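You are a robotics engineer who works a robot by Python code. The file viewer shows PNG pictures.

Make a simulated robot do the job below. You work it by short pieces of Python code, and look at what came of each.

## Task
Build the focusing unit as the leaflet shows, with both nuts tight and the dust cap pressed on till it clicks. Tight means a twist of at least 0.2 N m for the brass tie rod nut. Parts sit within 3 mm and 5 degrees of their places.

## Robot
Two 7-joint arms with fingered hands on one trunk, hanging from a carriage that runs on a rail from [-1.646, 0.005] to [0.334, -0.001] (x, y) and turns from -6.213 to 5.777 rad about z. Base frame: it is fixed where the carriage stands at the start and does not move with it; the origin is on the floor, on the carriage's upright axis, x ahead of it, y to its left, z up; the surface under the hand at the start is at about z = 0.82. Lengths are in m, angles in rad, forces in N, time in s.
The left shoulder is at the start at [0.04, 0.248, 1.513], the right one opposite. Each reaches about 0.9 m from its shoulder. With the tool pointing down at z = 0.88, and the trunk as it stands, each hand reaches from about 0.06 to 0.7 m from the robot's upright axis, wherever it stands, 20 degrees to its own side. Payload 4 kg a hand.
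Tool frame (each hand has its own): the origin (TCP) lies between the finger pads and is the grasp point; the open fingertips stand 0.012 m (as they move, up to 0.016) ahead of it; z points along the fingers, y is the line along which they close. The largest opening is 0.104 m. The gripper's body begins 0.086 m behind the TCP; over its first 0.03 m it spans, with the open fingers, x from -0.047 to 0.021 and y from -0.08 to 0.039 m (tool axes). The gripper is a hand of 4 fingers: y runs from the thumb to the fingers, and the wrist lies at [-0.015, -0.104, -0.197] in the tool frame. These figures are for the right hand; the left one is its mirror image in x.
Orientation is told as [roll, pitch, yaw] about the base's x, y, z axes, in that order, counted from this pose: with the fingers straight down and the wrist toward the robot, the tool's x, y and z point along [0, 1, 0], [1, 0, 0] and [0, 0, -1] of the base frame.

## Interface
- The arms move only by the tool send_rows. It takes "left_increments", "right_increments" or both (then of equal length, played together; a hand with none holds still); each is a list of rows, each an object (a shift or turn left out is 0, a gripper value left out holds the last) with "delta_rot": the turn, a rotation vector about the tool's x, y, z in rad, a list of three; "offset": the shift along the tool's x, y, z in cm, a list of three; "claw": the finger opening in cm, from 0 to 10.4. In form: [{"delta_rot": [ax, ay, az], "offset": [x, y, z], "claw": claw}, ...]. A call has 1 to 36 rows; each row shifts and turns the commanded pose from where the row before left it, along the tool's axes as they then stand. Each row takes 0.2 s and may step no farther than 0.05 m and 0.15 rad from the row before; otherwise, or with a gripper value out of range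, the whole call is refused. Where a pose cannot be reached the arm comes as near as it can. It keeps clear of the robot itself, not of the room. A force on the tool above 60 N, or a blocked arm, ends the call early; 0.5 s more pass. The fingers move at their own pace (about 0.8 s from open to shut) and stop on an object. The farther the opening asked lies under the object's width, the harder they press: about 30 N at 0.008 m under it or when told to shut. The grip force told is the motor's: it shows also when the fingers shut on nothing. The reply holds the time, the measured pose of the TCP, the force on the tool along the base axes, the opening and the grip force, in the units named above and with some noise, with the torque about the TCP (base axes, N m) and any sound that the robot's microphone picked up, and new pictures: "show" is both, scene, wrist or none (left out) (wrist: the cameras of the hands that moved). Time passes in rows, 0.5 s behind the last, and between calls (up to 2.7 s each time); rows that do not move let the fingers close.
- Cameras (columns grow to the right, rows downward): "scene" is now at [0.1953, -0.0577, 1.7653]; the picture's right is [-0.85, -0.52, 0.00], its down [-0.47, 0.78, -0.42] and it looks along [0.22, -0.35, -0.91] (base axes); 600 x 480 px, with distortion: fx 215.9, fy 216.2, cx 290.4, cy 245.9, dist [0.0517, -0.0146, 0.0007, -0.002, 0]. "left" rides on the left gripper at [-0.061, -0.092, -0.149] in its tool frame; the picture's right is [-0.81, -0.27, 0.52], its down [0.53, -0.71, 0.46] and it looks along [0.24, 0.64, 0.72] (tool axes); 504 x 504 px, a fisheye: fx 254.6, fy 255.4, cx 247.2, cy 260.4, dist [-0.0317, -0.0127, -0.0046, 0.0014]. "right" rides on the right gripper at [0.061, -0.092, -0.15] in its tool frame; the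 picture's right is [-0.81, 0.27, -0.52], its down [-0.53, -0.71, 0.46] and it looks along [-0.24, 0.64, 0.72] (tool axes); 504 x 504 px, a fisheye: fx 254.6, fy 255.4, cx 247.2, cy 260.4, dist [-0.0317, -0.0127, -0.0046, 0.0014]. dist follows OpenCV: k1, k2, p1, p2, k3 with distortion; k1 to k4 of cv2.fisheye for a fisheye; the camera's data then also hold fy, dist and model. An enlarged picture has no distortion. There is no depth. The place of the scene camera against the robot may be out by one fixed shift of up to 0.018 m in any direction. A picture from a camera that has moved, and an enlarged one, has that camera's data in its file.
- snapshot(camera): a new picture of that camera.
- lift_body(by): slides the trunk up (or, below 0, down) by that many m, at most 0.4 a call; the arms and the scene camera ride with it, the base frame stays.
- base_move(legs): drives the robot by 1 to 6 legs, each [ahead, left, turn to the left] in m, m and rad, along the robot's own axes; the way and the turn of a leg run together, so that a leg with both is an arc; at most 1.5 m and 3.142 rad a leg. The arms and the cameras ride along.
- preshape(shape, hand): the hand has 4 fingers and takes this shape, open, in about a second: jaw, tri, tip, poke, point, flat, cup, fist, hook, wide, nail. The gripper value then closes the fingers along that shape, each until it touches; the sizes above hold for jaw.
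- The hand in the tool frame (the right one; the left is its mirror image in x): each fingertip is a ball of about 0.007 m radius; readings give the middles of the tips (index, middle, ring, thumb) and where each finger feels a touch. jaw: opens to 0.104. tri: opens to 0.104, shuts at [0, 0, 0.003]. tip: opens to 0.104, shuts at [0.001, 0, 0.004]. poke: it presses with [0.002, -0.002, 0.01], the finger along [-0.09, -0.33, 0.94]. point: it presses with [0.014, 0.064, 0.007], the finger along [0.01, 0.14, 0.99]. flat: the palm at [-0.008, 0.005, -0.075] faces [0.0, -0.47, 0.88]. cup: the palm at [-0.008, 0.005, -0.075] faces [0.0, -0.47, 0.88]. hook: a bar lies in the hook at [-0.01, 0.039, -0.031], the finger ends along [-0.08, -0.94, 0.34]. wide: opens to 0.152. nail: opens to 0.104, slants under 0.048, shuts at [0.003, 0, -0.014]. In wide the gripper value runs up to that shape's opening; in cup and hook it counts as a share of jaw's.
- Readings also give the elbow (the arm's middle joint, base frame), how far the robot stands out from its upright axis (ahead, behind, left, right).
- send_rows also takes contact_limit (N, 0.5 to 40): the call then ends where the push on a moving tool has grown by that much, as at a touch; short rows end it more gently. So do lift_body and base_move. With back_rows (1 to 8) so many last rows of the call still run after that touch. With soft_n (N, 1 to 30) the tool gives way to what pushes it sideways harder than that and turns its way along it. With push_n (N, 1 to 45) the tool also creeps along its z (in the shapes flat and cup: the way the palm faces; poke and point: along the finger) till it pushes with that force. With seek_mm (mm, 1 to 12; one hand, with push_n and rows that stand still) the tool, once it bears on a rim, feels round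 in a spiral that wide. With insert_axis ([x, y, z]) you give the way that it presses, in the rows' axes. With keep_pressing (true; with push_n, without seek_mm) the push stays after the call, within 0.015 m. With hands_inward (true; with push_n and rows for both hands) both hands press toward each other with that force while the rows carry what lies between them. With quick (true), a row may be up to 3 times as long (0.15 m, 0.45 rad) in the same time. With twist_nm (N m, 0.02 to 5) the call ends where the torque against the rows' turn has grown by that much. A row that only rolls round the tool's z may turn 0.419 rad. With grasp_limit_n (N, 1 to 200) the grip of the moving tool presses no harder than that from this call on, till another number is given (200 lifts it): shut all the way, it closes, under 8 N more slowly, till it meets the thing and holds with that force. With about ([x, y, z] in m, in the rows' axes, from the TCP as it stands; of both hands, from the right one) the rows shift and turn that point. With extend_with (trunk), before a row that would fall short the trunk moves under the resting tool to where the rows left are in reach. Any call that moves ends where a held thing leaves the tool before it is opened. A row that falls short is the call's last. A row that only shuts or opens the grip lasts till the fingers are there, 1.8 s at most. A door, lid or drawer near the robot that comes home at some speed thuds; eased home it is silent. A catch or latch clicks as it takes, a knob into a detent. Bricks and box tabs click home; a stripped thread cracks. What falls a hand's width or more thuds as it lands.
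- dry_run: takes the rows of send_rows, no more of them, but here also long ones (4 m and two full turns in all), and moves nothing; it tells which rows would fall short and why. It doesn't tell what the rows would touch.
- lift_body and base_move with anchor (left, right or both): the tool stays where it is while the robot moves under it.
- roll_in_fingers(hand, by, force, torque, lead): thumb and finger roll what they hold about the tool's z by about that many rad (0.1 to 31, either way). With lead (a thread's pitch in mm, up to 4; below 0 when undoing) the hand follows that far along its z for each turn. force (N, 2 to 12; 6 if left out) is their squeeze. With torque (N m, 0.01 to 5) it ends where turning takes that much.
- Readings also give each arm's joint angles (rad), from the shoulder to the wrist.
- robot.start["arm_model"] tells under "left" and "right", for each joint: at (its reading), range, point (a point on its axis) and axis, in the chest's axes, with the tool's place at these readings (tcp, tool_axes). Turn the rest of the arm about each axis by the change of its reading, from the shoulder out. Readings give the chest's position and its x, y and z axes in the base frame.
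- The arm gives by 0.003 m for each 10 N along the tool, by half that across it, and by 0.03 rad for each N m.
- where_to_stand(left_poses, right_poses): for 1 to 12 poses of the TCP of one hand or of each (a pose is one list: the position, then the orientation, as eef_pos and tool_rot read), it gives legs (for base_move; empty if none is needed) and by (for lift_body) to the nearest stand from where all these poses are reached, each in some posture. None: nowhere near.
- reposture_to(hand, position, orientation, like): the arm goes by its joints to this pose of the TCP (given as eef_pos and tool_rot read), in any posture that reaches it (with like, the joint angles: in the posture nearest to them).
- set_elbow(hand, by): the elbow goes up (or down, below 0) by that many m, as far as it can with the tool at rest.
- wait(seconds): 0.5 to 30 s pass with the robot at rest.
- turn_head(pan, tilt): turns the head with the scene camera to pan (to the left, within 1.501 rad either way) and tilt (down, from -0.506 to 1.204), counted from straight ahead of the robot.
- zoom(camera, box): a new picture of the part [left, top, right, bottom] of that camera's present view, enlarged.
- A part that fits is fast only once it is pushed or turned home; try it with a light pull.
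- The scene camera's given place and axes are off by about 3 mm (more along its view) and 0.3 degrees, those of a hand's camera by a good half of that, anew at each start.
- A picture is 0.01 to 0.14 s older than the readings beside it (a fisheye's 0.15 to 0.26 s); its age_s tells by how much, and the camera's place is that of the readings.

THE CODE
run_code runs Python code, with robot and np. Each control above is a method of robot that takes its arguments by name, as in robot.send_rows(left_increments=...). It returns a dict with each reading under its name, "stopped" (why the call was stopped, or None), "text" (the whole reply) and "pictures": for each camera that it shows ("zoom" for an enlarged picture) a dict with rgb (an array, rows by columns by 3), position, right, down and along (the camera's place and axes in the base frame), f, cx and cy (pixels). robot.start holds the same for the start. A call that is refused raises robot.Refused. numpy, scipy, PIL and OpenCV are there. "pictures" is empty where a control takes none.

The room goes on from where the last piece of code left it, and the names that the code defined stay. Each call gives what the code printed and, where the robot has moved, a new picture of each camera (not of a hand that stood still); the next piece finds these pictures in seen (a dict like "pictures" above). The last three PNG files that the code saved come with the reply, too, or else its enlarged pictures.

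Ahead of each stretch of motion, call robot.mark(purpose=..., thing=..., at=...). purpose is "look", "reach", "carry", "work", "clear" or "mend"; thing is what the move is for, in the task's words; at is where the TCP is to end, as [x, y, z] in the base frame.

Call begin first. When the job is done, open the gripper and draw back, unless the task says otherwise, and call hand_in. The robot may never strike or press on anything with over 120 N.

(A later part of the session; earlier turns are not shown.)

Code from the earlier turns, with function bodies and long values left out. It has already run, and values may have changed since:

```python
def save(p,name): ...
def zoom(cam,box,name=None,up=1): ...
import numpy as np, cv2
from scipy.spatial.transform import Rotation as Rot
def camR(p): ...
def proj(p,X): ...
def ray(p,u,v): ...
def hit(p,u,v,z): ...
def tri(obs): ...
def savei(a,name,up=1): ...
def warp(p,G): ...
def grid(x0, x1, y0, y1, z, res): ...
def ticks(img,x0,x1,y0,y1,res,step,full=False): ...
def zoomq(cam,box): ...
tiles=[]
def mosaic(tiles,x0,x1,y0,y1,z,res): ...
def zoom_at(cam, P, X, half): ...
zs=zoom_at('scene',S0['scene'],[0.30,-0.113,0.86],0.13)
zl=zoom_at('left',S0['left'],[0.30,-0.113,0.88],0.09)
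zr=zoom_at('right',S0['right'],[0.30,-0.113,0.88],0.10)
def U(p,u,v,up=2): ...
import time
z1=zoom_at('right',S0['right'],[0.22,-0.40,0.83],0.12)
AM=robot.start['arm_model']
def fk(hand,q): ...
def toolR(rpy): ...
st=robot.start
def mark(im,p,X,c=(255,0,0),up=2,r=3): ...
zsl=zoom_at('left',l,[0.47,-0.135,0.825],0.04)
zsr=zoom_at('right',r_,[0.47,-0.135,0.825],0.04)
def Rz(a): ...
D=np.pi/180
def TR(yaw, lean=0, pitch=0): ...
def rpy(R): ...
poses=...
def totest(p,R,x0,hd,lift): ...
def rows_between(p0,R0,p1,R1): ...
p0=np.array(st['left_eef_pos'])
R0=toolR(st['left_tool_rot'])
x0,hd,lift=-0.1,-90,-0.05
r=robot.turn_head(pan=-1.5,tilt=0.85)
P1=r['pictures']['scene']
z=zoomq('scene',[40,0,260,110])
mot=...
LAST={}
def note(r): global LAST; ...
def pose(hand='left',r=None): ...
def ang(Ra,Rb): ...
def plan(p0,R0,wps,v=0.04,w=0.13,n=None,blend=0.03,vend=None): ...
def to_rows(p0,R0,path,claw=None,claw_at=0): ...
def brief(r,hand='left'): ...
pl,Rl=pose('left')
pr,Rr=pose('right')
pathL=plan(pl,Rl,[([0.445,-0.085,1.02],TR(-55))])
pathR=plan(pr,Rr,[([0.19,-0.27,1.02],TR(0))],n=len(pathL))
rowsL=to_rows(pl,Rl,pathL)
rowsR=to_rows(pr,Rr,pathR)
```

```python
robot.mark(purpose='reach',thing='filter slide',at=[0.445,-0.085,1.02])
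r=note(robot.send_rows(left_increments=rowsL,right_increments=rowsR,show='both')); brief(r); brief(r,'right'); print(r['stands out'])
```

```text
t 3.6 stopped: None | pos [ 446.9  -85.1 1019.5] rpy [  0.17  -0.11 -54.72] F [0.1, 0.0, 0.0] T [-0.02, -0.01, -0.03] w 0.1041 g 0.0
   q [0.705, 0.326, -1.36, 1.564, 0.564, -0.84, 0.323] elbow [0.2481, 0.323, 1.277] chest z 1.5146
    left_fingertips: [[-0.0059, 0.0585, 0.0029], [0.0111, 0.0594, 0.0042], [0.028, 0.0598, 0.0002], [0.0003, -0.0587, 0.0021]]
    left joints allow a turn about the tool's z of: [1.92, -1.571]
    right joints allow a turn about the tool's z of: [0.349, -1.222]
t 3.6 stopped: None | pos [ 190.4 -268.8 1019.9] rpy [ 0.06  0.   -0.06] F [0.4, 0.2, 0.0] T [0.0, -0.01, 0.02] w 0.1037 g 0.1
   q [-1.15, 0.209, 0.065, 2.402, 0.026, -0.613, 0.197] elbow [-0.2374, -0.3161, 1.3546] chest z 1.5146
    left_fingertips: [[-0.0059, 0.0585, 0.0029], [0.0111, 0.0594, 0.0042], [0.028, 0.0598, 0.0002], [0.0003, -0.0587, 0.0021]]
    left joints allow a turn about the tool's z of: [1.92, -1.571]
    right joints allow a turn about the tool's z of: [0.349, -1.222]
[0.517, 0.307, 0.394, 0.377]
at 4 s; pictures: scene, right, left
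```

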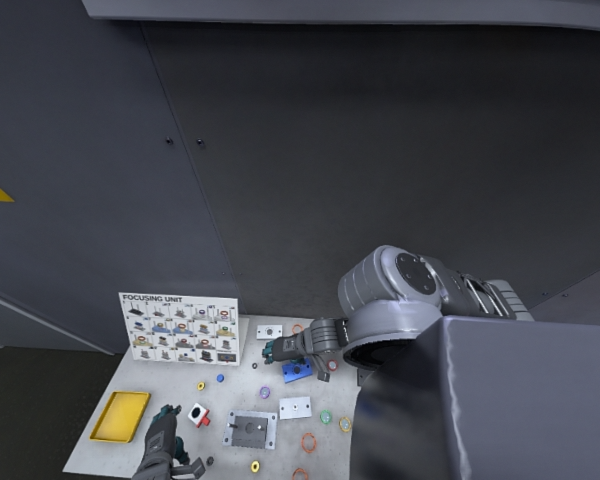

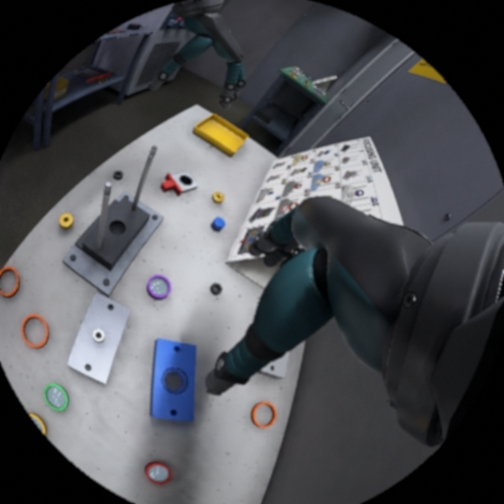

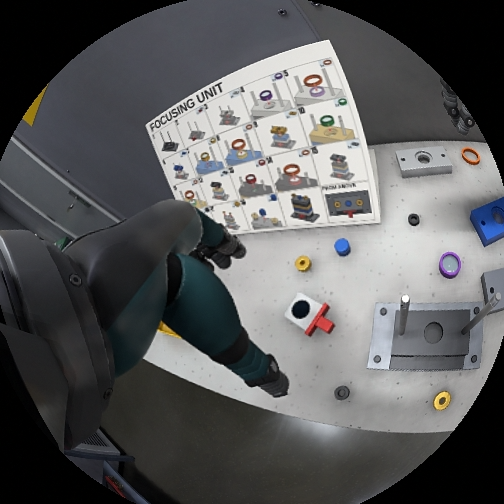

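```python
L1=seen['left']; R1=seen['right']; 
# rectified leaflet from tiles
tl=[]
for u in range(135,380,45):
    for v in range(30,240,45):
        tl.append(zoomq('left',[u,v,u+62,v+62]))
A=np.array([0.8075,-0.445,1.0815]); B=np.array([0.378,-0.445,1.0815]); C=np.array([0.378,-0.289,0.822])
ex=(B-A); ey=(C-B); W=2400; H=int(W*np.linalg.norm(ey)/np.linalg.norm(ex))
uu,vv=np.meshgrid(np.arange(W)/W,np.arange(H)/H); G=A+uu[...,None]*ex+vv[...,None]*ey
out=np.zeros(G.shape,np.uint8)
for t in tl:
    w,ok=warp(t,G); out[ok]=w[ok]
savei(out[150:950,:1400],'a.png'); savei(out[150:950,1000:],'b.png'); savei(out[880:,700:],'c.png')
```

```text
at 4 s; pictures: a.png, b.png, c.png
```

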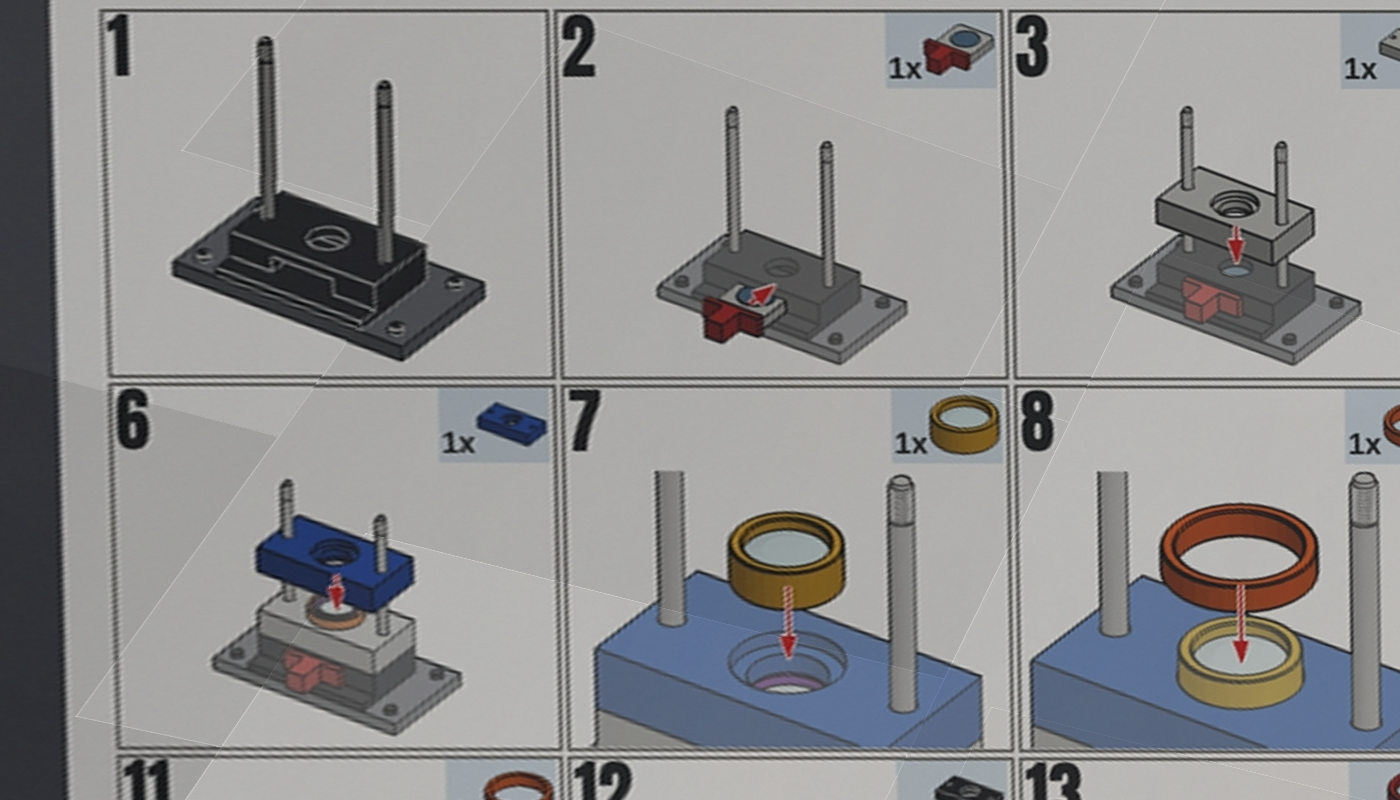

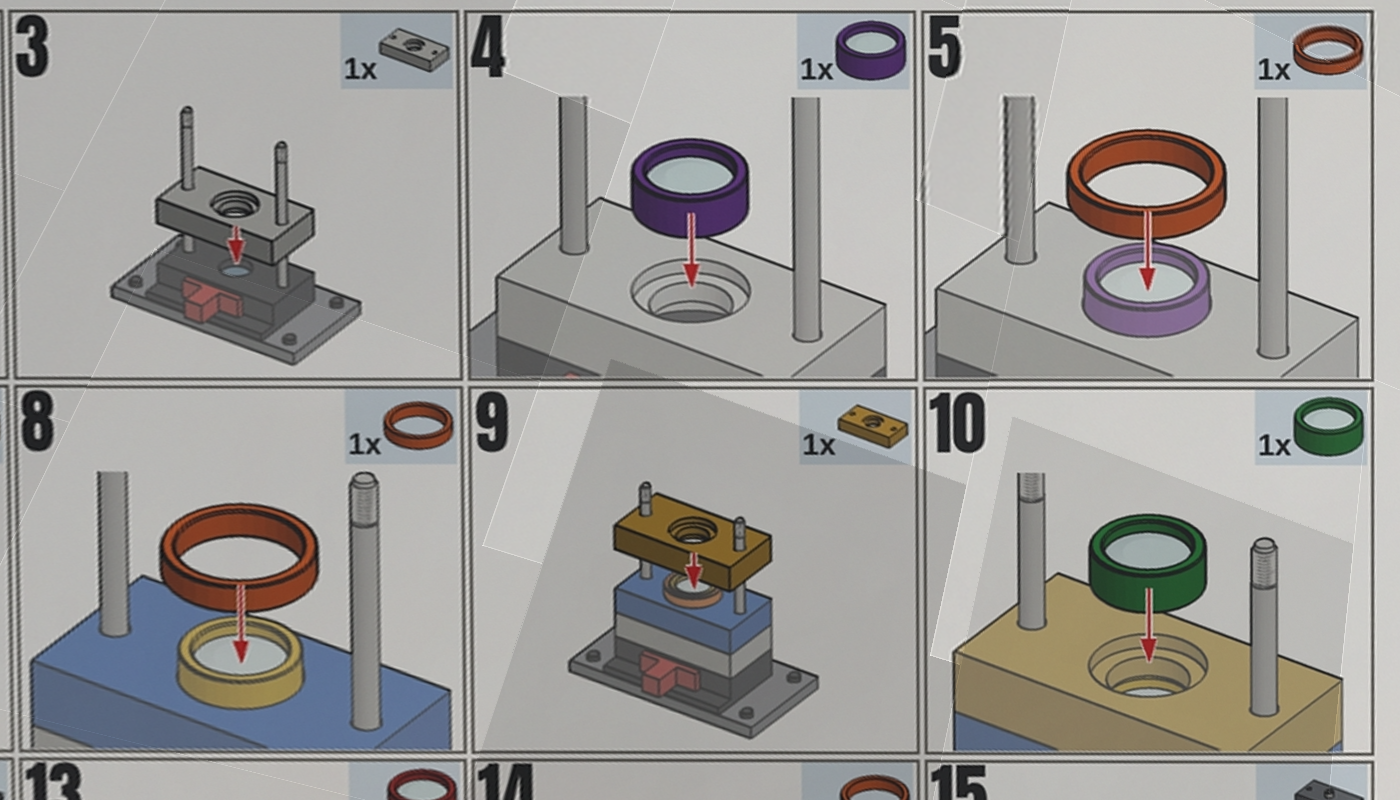

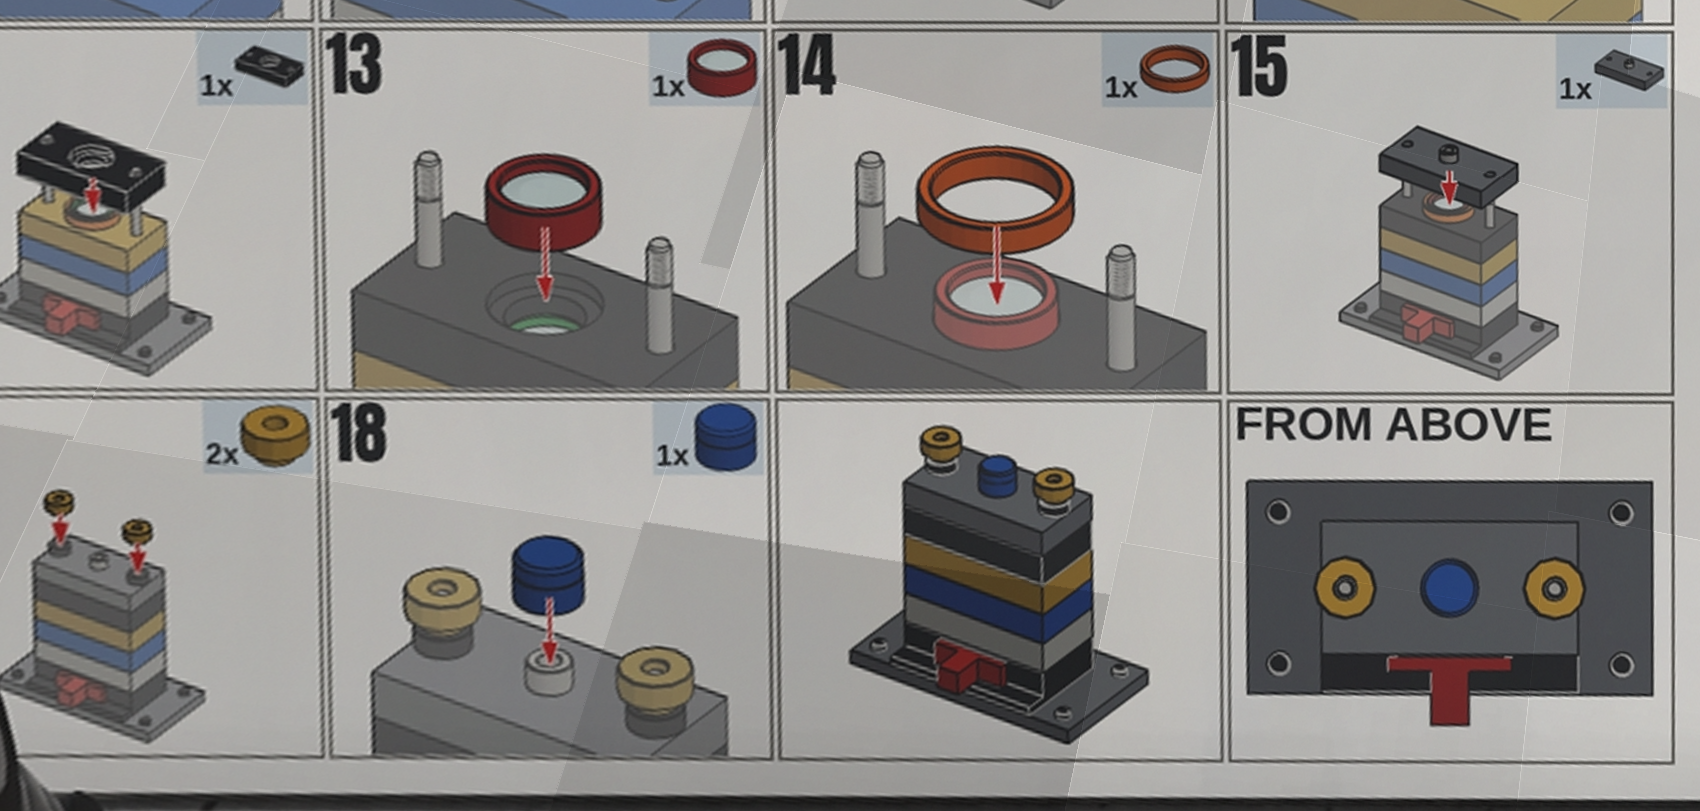

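```python
VIEWS=[]
def keep(cam,z,tag,r=None):
    r=r or LAST
    z=dict(z); z['cam']=cam; z['tag']=tag
    if cam!='scene': z['tcp'],z['toolR']=pose(cam,r)
    z['base']=r['robot x, y, heading']; z['head']=r['head pan, tilt']
    VIEWS.append(z); return z
for z,c,t in [(zl,'left','base'),(zr,'right','base'),(zs,'scene','base'),(zsl,'left','slide'),(zsr,'right','slide'),(z1,'right','silver')]: keep(c,z,t,robot.start)
a=keep('left',zoom_at('left',L1,[0.294,-0.10,0.84],0.06),'base'); savei(np.clip(np.asarray(a['rgb'])*1.4,0,255),'a.png',2); zl1=a
b=keep('left',zoom_at('left',L1,[0.47,-0.23,0.83],0.05),'capnut'); savei(b['rgb'],'b.png',2); zl1c=b
c=keep('left',zoom_at('left',L1,[0.29,-0.25,0.83],0.06),'purple'); savei(c['rgb'],'c.png',2); zl1p=c
print(a['f'],b['f'],c['f'])
```

```text
425.9 1880.1 760.3
at 4 s; pictures: a.png, b.png, c.png
```

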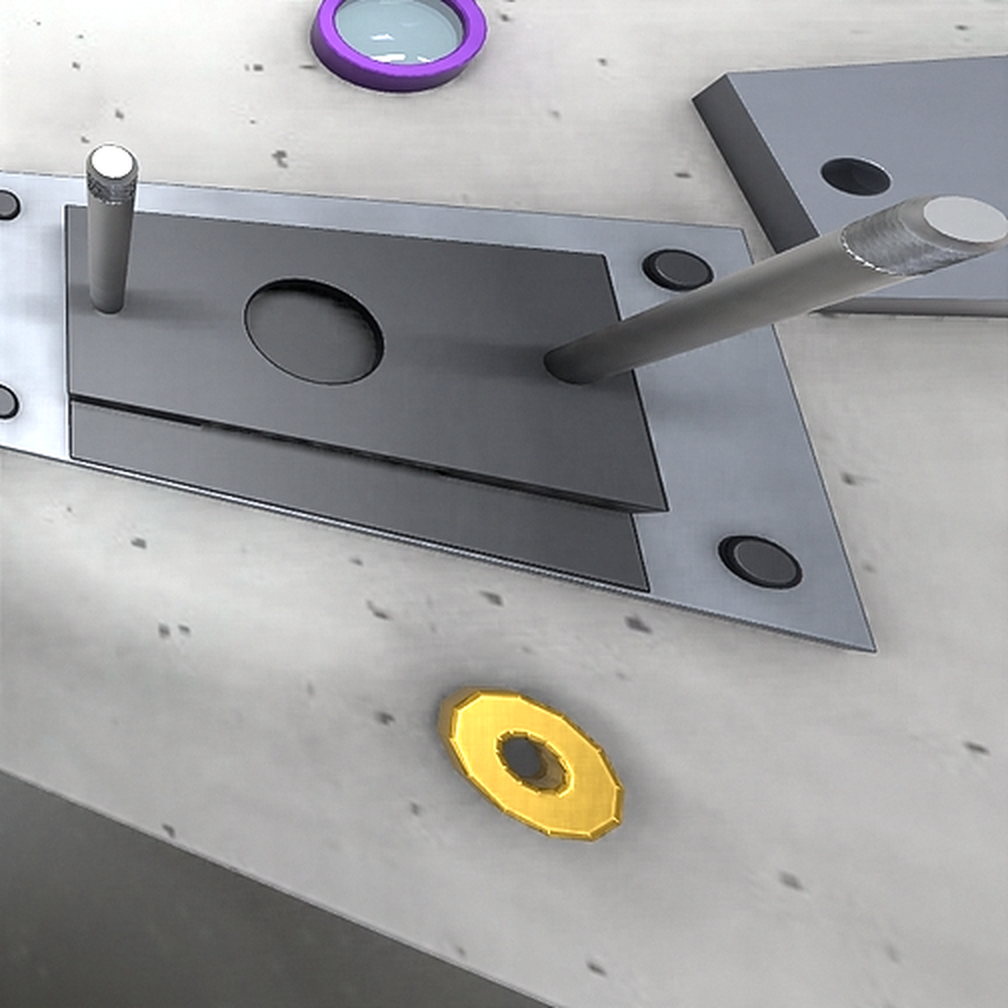

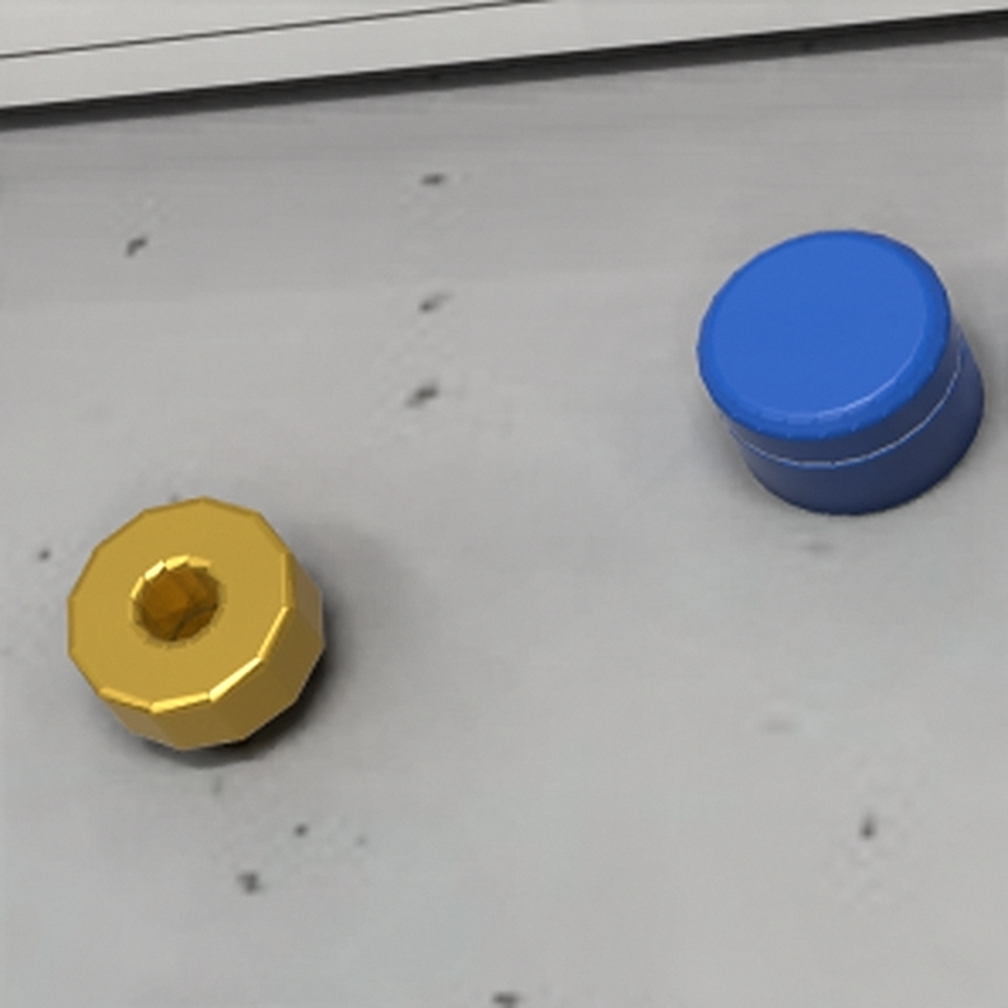

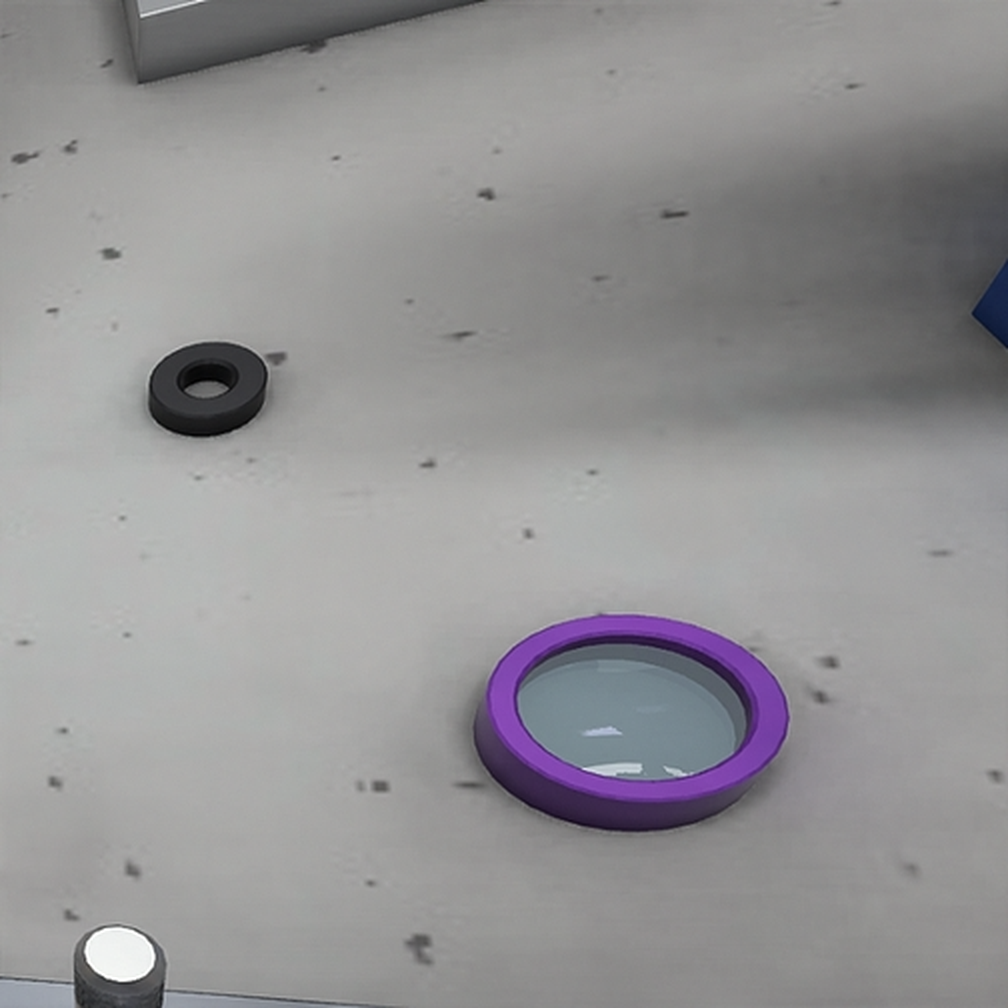

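```python
cal = r'''
from scipy import ndimage as ndi
SURV=[]
def blobs_in(z,zt=0.82,res=0.00025):
    """dark speckles on the table seen in the enlarged picture z: pixel centres and table points"""
    H,W=np.asarray(z['rgb']).shape[:2]
    cs=[]
    for u,v in [(0,0),(W-1,0),(0,H-1),(W-1,H-1)]:
        d=ray(z,u,v)
        if d[2]>-0.15: return []
        cs.append(hit(z,u,v,zt))
    cs=np.array(cs)
    x0,x1=max(cs[:,0].min(),-0.26),min(cs[:,0].max(),0.84); y0,y1=max(cs[:,1].min(),-0.49),min(cs[:,1].max(),0.012)
    if x1-x0<0.02 or y1-y0<0.02: return []
    G=grid(x0,x1,y0,y1,zt,res); w,ok=warp(z,G); w=w.astype(np.float32); g=w.mean(2)
    bg=cv2.medianBlur(np.clip(g,0,255).astype(np.uint8),31).astype(np.float32)+1e-3
    gs=cv2.GaussianBlur(g,(0,0),1.3); d=(bg-gs)/bg
    sat=(w.max(2)-w.min(2))/(g+1)
    bad=(~ok)|(cv2.GaussianBlur(sat,(0,0),2)>0.2)|(bg<45)
    lab,n=ndi.label(d>0.09); out=[]
    for i,sl in enumerate(ndi.find_objects(lab)):
        h=sl[0].stop-sl[0].start; ww=sl[1].stop-sl[1].start
        if max(h,ww)>22 or min(h,ww)<3: continue
        a,b=sl[0].start-8,sl[1].start-8
        if a<0 or b<0 or sl[0].stop+8>g.shape[0] or sl[1].stop+8>g.shape[1]: continue
        s2=(slice(a,sl[0].stop+8),slice(b,sl[1].stop+8))
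        if bad[s2].any(): continue
        m=lab[s2]==i+1; dd=d[s2]
        if dd[m].max()<0.14: continue
        ring=~ndi.binary_dilation(m,iterations=3)
        if gs[s2][ring].std()/gs[s2][ring].mean()>0.045: continue
        wt=np.clip(dd-0.4*dd[m].max(),0,None)*ndi.binary_dilation(m,iterations=1)
        cy,cx=ndi.center_of_mass(wt)
        out.append(np.array([x0+(b+cx)*res,y1-(a+cy)*res,zt]))
    return out
def add_survey(cam,tiles,r,name):
    X=[]
    for t in tiles:
        for x in blobs_in(t):
            if not any(np.linalg.norm(x-y)<0.0015 for y in X): X.append(x)
    t=tiles[0]; X=np.array(X).reshape(-1,3); d=(X-t['position'])@camR(t).T; d/=np.linalg.norm(d,axis=1)[:,None]
    S={'cam':cam,'name':name,'position':np.array(t['position']),'R':camR(t),'X':X,'d':d,'base':r['robot x, y, heading'],'head':r['head pan, tilt']}
    if cam!='scene': S['tcp'],S['toolR']=pose(cam,r)
    SURV.append(S); print(name,cam,len(X),'speckles'); return S
def table_tiles(cam,P,size=64,step=52,maxd=0.62):
    H,W=np.asarray(P['rgb']).shape[:2]; out=[]
    for u in range(10,W-size,step):
        for v in range(10,H-size,step):
            cu,cv=u+size/2,v+size/2
            if cam!='scene' and np.hypot(cu-P['cx'],cv-P['cy'])>215: continue
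            d=ray(P,cu,cv)
            if d[2]>-0.4: continue
            x=hit(P,cu,cv,0.82)
            if not(-0.28<x[0]<0.7 and -0.5<x[1]<0.02): continue
            if cam!='scene' and np.linalg.norm(x-P['position'])>maxd: continue
            if np.asarray(P['rgb'])[v:v+size,u:u+size].mean()<55: continue
            out.append(zoomq(cam,[u,v,u+size,v+size]))
    return out
'''
open('cal.py','w').write(cal); exec(cal)
t0=time.time()
add_survey('left',[zl,zsl],robot.start,'L0'); add_survey('right',[zr,zsr,z1],robot.start,'R0'); add_survey('scene',tiles,robot.start,'S0')
tL1=table_tiles('left',L1); add_survey('left',tL1,LAST,'L1')
tR1=table_tiles('right',R1); add_survey('right',tR1,LAST,'R1')
print(len(tL1),len(tR1),time.time()-t0)
zr1=keep('right',zoom_at('right',R1,[0.294,-0.11,0.90],0.085),'base'); savei(zr1['rgb'],'a.png',2)
zr1b=keep('right',zoom_at('right',R1,[0.15,-0.24,0.83],0.09),'plates'); savei(zr1b['rgb'],'b.png',2)
zl1s=keep('left',zoom_at('left',L1,[0.47,-0.135,0.825],0.045),'slide')
zl1v=keep('left',zoom_at('left',L1,[0.275,-0.42,0.83],0.06),'silver'); savei(zl1v['rgb'],'c.png',2)
```

```text
L0 left 84 speckles
R0 right 59 speckles
S0 scene 250 speckles
L1 left 144 speckles
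R1 right 171 speckles
23 26 49.912890672683716
at 4 s; pictures: a.png, b.png, c.png
```

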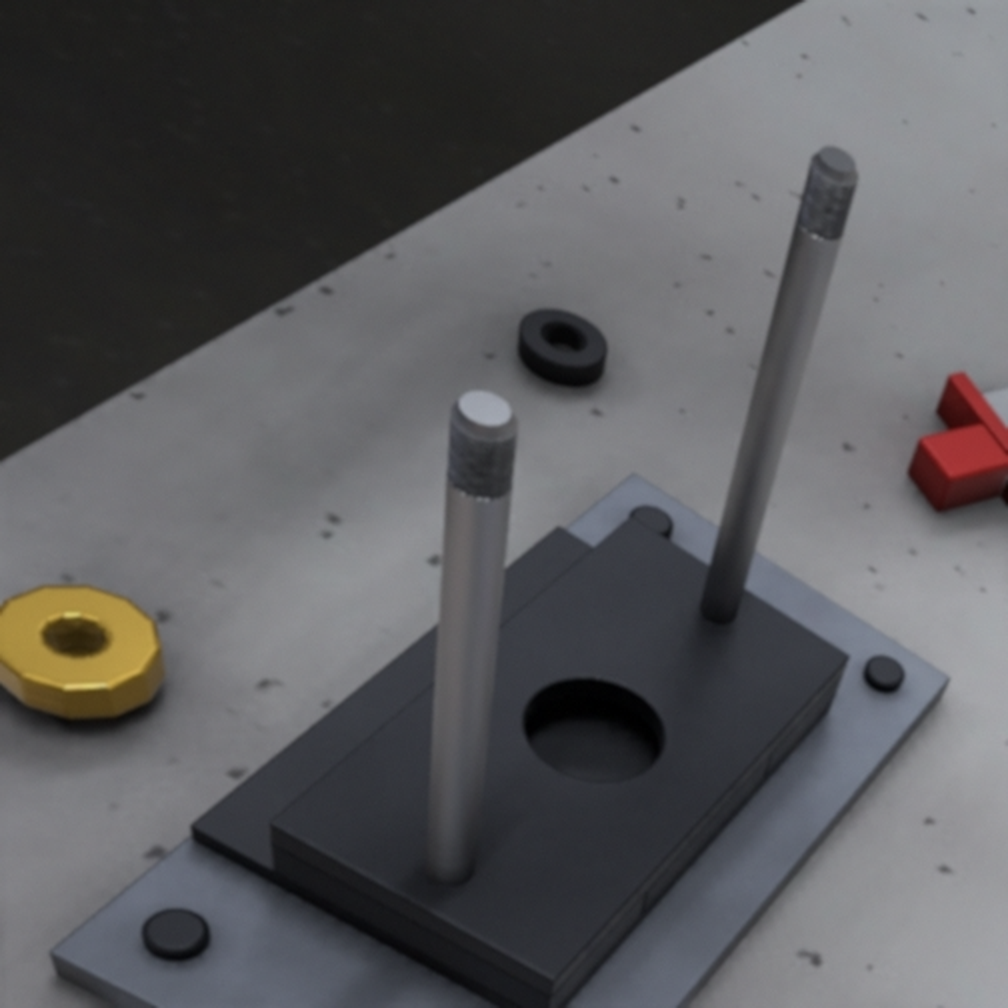

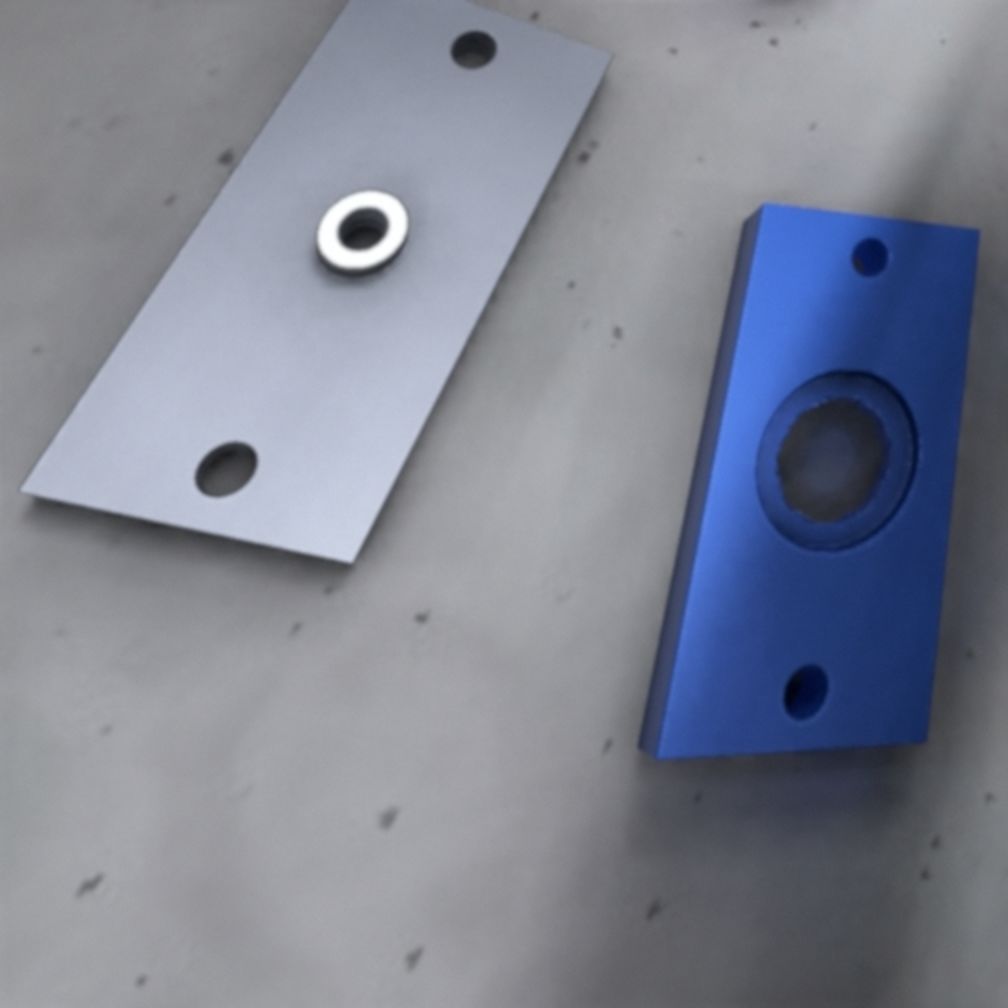

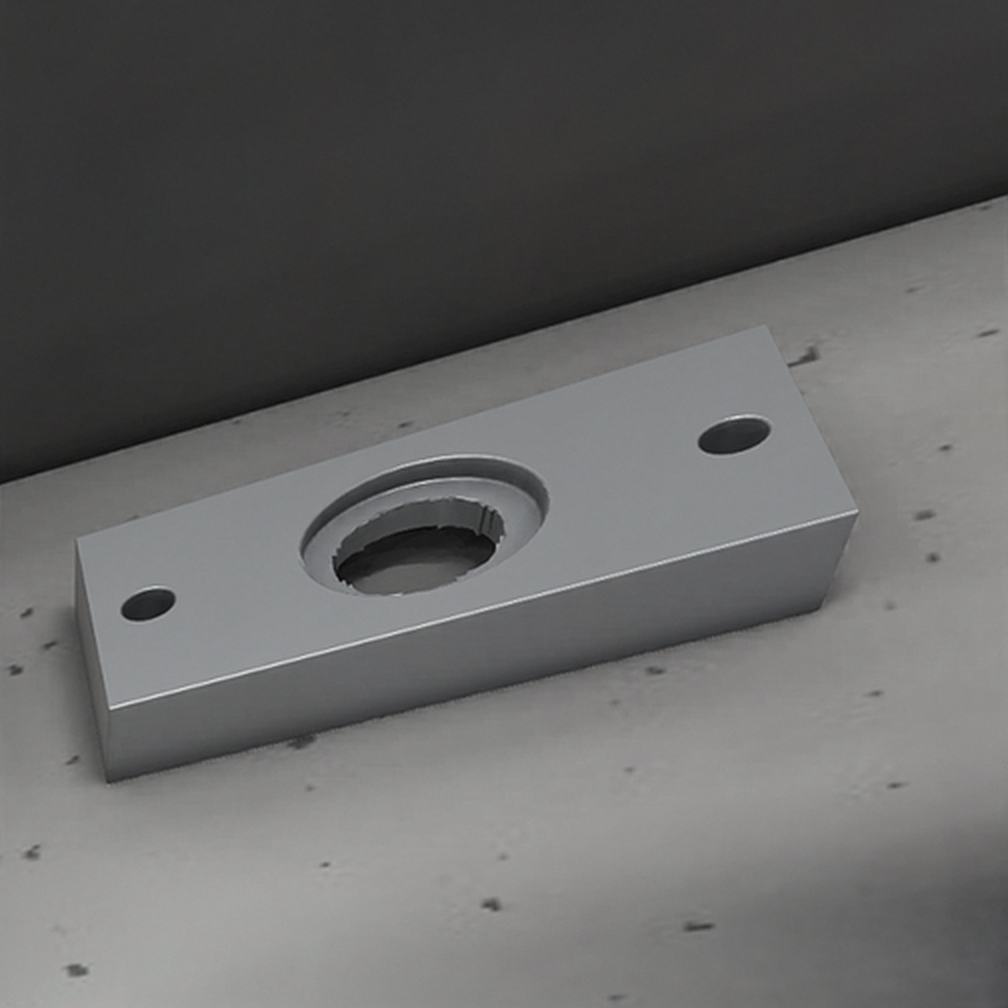

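```python
robot.mark(purpose='reach',thing='filter slide (take the stand facing the table)',at=[0.447,-0.085,1.02])
r=note(robot.base_move(legs=[[-0.1,0,0],[0,0,-1.5]],anchor='left')); brief(r); print(r['right_eef_pos'],r['robot x, y, heading'],r['chest position'],r['stands out'])
r=note(robot.turn_head(pan=0.85,tilt=1.2)); print(r['head pan, tilt'],{a:b for a,b in r['pictures']['scene'].items() if a!='rgb'})
```

```text
t 12.9 stopped: None | pos [ 445.6  -88.1 1019. ] rpy [ -0.17  -0.34 -55.29] F [0.1, 0.3, 0.3] T [0.01, 0.02, 0.0] w 0.1041 g 0.1
   q [0.25, 1.253, -0.967, 1.934, 0.354, -0.602, 0.998] elbow [0.3623, 0.3071, 1.3954] chest z 1.5129
    left_fingertips: [[-0.0059, 0.0585, 0.0029], [0.0111, 0.0594, 0.0042], [0.028, 0.0598, 0.0002], [0.0003, -0.0587, 0.0021]]
    cut short: leg 2
[-0.1674, -0.322, 1.0199] [-0.0981, 0.0029, -0.825] [-0.0991, -0.0005, 1.5129] [0.513, 0.307, 0.624, 0.378]
[0.85, 1.201] {'position': array([ 0.0723, -0.1155,  1.762 ]), 'right': array([ 0.0278, -0.9996,  0.    ]), 'down': array([-0.9319, -0.0259, -0.3617]), 'along': array([ 0.3616,  0.01  , -0.9323]), 'f': 215.9, 'cx': 290.4, 'cy': 245.9, 'fy': 216.2, 'dist': array([ 0.0517, -0.0146,  0.0007, -0.002 ,  0.    ]), 'model': 'radial', 'age_s': 0.032}
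at 15 s; pictures: scene, right, left
```

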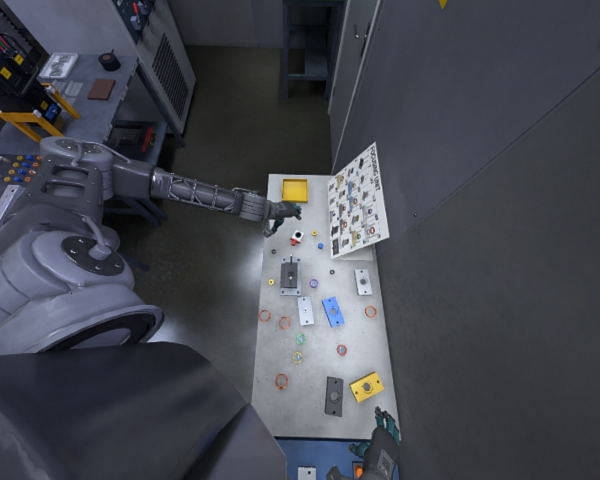

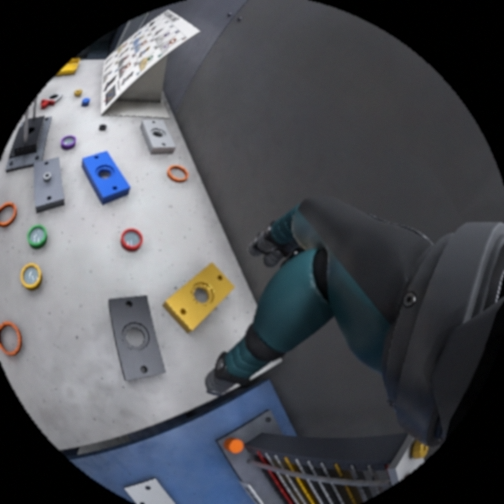

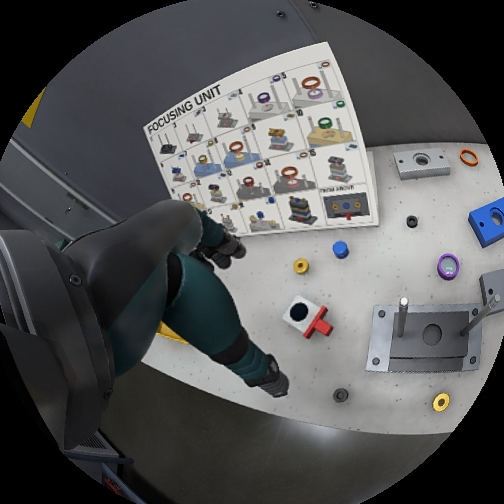

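```python
S2=seen['scene']; R2=seen['right']; L2=seen['left']
print(LAST['text'])
savei(S2['rgb'],'a.png',2); savei(R2['rgb'],'b.png',2)
z=zoomq('scene',[270,380,420,480]); savei(z['rgb'],'c.png',2)
```

```text
time_s: 15.5
left_eef_pos: [0.4455, -0.0884, 1.019]
left_tool_rot: [-0.003, -0.006, -0.965]
left_force: [0.1, -0.6, -0.1]
left_torque: [-0.02, 0.0, -0.02]
left_width: 0.1041
left_gripper_force: 0.0
left_shape: jaw
left_fingertips: [[-0.0059, 0.0585, 0.0029], [0.0111, 0.0594, 0.0042], [0.028, 0.0598, 0.0002], [0.0003, -0.0587, 0.0021]]
left_joint angles: [0.251, 1.251, -0.967, 1.934, 0.354, -0.602, 0.998]
left_elbow: [0.3609, 0.3083, 1.3926]
right_eef_pos: [-0.1674, -0.3221, 1.0199]
right_tool_rot: [-0.001, 0.001, -0.824]
right_force: [0.0, 0.1, -0.2]
right_torque: [0.02, 0.01, 0.0]
right_width: 0.1037
right_gripper_force: 0.2
right_shape: jaw
right_fingertips: [[0.006, 0.0586, 0.0031], [-0.0107, 0.0588, 0.004], [-0.0276, 0.0586, 0.0008], [-0.0005, -0.0585, 0.0012]]
right_joint angles: [-1.15, 0.211, 0.065, 2.403, 0.028, -0.614, 0.197]
right_elbow: [-0.4948, -0.0436, 1.358]
trunk travel left (down, up): [-0.636, 0.127]
robot x, y, heading: [-0.0981, 0.0029, -0.825]
stands out: [0.513, 0.307, 0.624, 0.378]
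chest position: [-0.0991, -0.0005, 1.5129]
chest axes: [[0.68, -0.7332, 0.0], [0.7332, 0.68, 0.0], [0.0, 0.0, 1.0]]
head pan, tilt: [0.85, 1.201]
at 15 s; pictures: a.png, b.png, c.png
```

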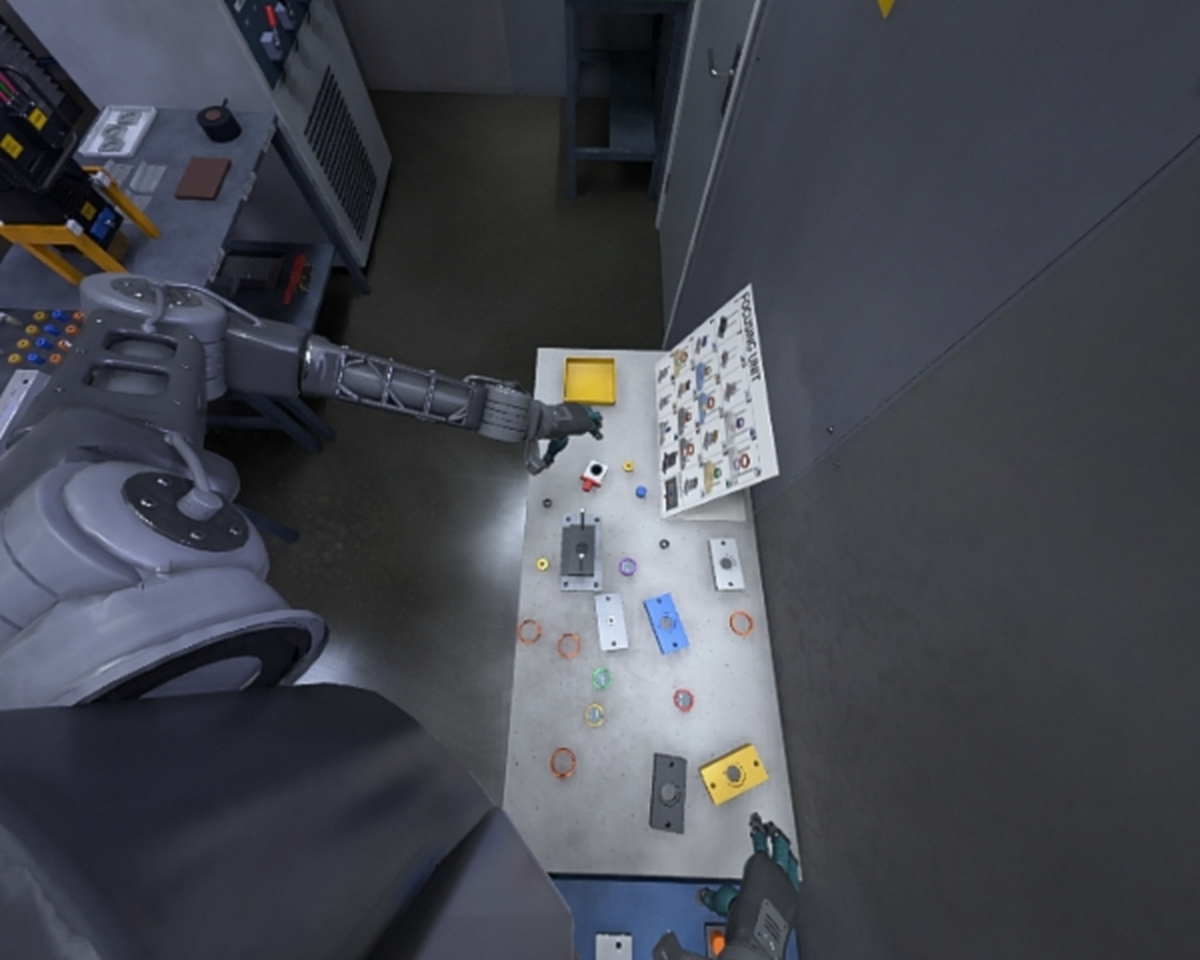

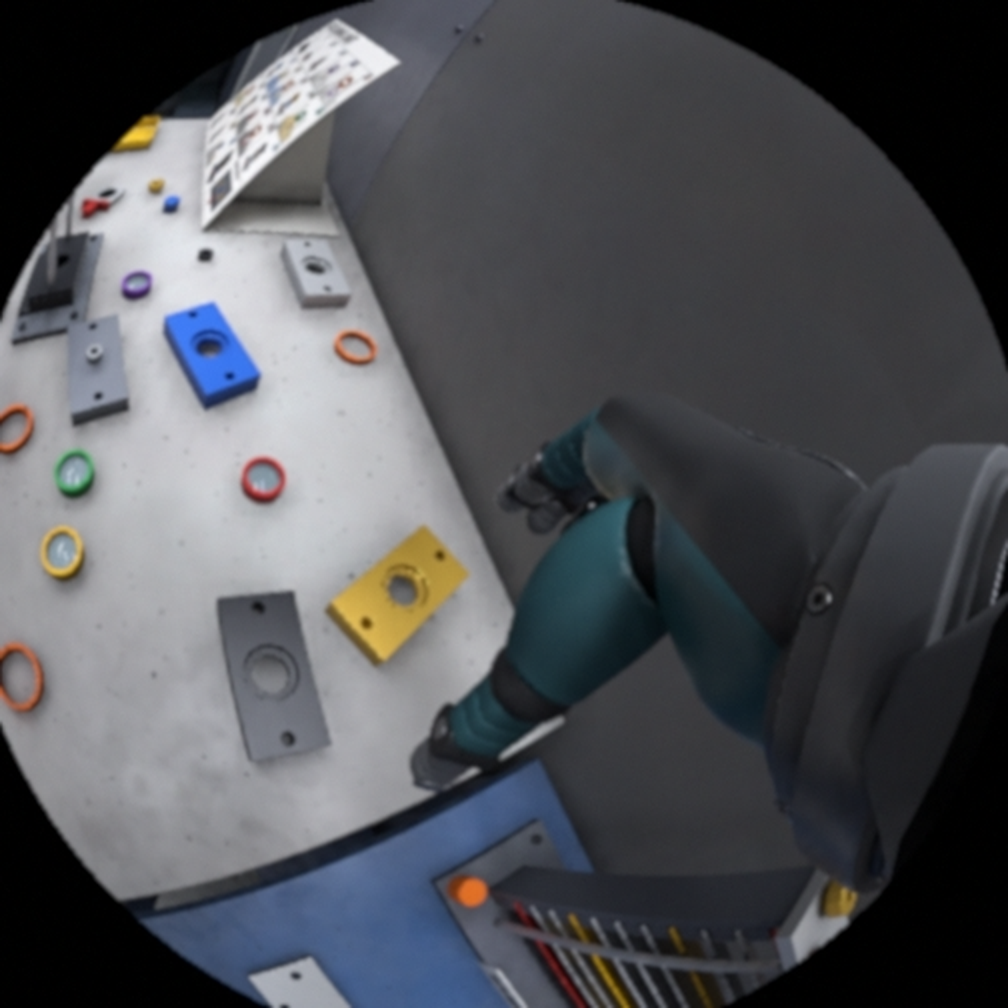

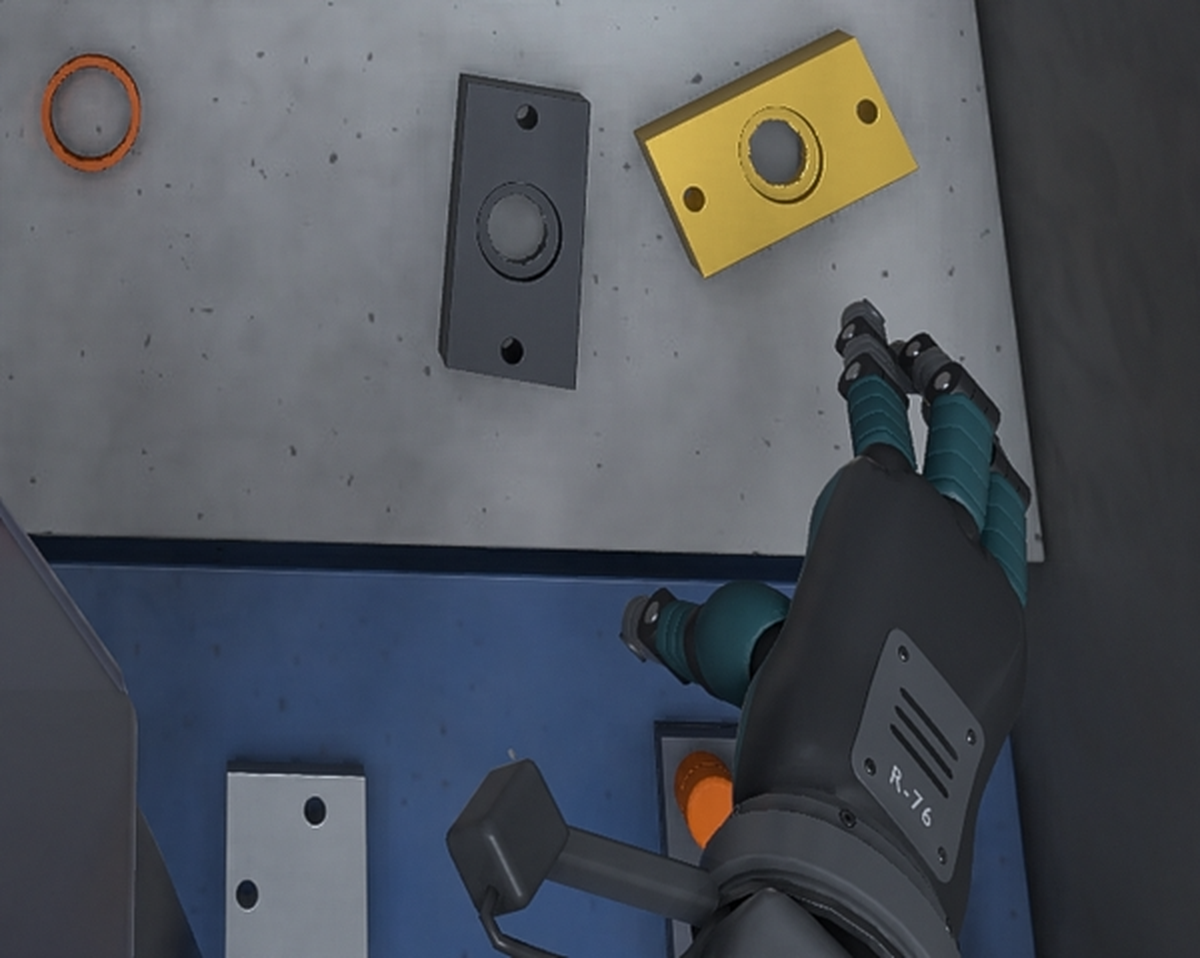

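```python
X,e=tri([U(z,712,812),U(R2,472,892)]); print('knob',X,e)
X,e=tri([U(z,657,722),U(R2,434,879)]); print('rack base corner',X,e); zb=X[2]
foot=hit(*U(R2,495,886),zb); print('post foot',foot, hit(*U(R2,545,868),zb))
for (u,v) in [(778,935),(826,868),(838,900)]:
    d=ray(*U(R2,u,v)); o=R2['position']
    print([np.round(o+d*(x-o[0])/d[0],3) for x in (foot[0],)])
tS2=table_tiles('scene',S2,size=72,step=58); add_survey('scene',tS2,LAST,'S2')
tL2=table_tiles('left',L2); add_survey('left',tL2,LAST,'L2')
tR2=table_tiles('right',R2); add_survey('right',tR2,LAST,'R2')
zr2=keep('right',zoom_at('right',R2,[-0.12,-0.34,0.83],0.11),'goldblack')
b=(-0.30,0.6,-0.52,0.05)
savei(ticks(mosaic(tS2,*b,0.82,0.0007),*b,0.0007,0.05),'a.png')
```

```text
knob [-0.35318221 -0.35921493  0.79117867] [0.0013665890352601272, 0.001366589035260269]
rack base corner [-0.32993177 -0.34084155  0.77776917] [0.0010738319824245735, 0.0010738319824247298]
post foot [-0.36462888 -0.3857397   0.77776917] [-0.37847969 -0.43835025  0.77776917]
[array([-0.365, -0.366,  1.053])]
[array([-0.365, -0.416,  1.059])]
[array([-0.365, -0.388,  1.077])]
S2 scene 330 speckles
L2 left 143 speckles
R2 right 155 speckles
at 15 s; pictures: a.png
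```

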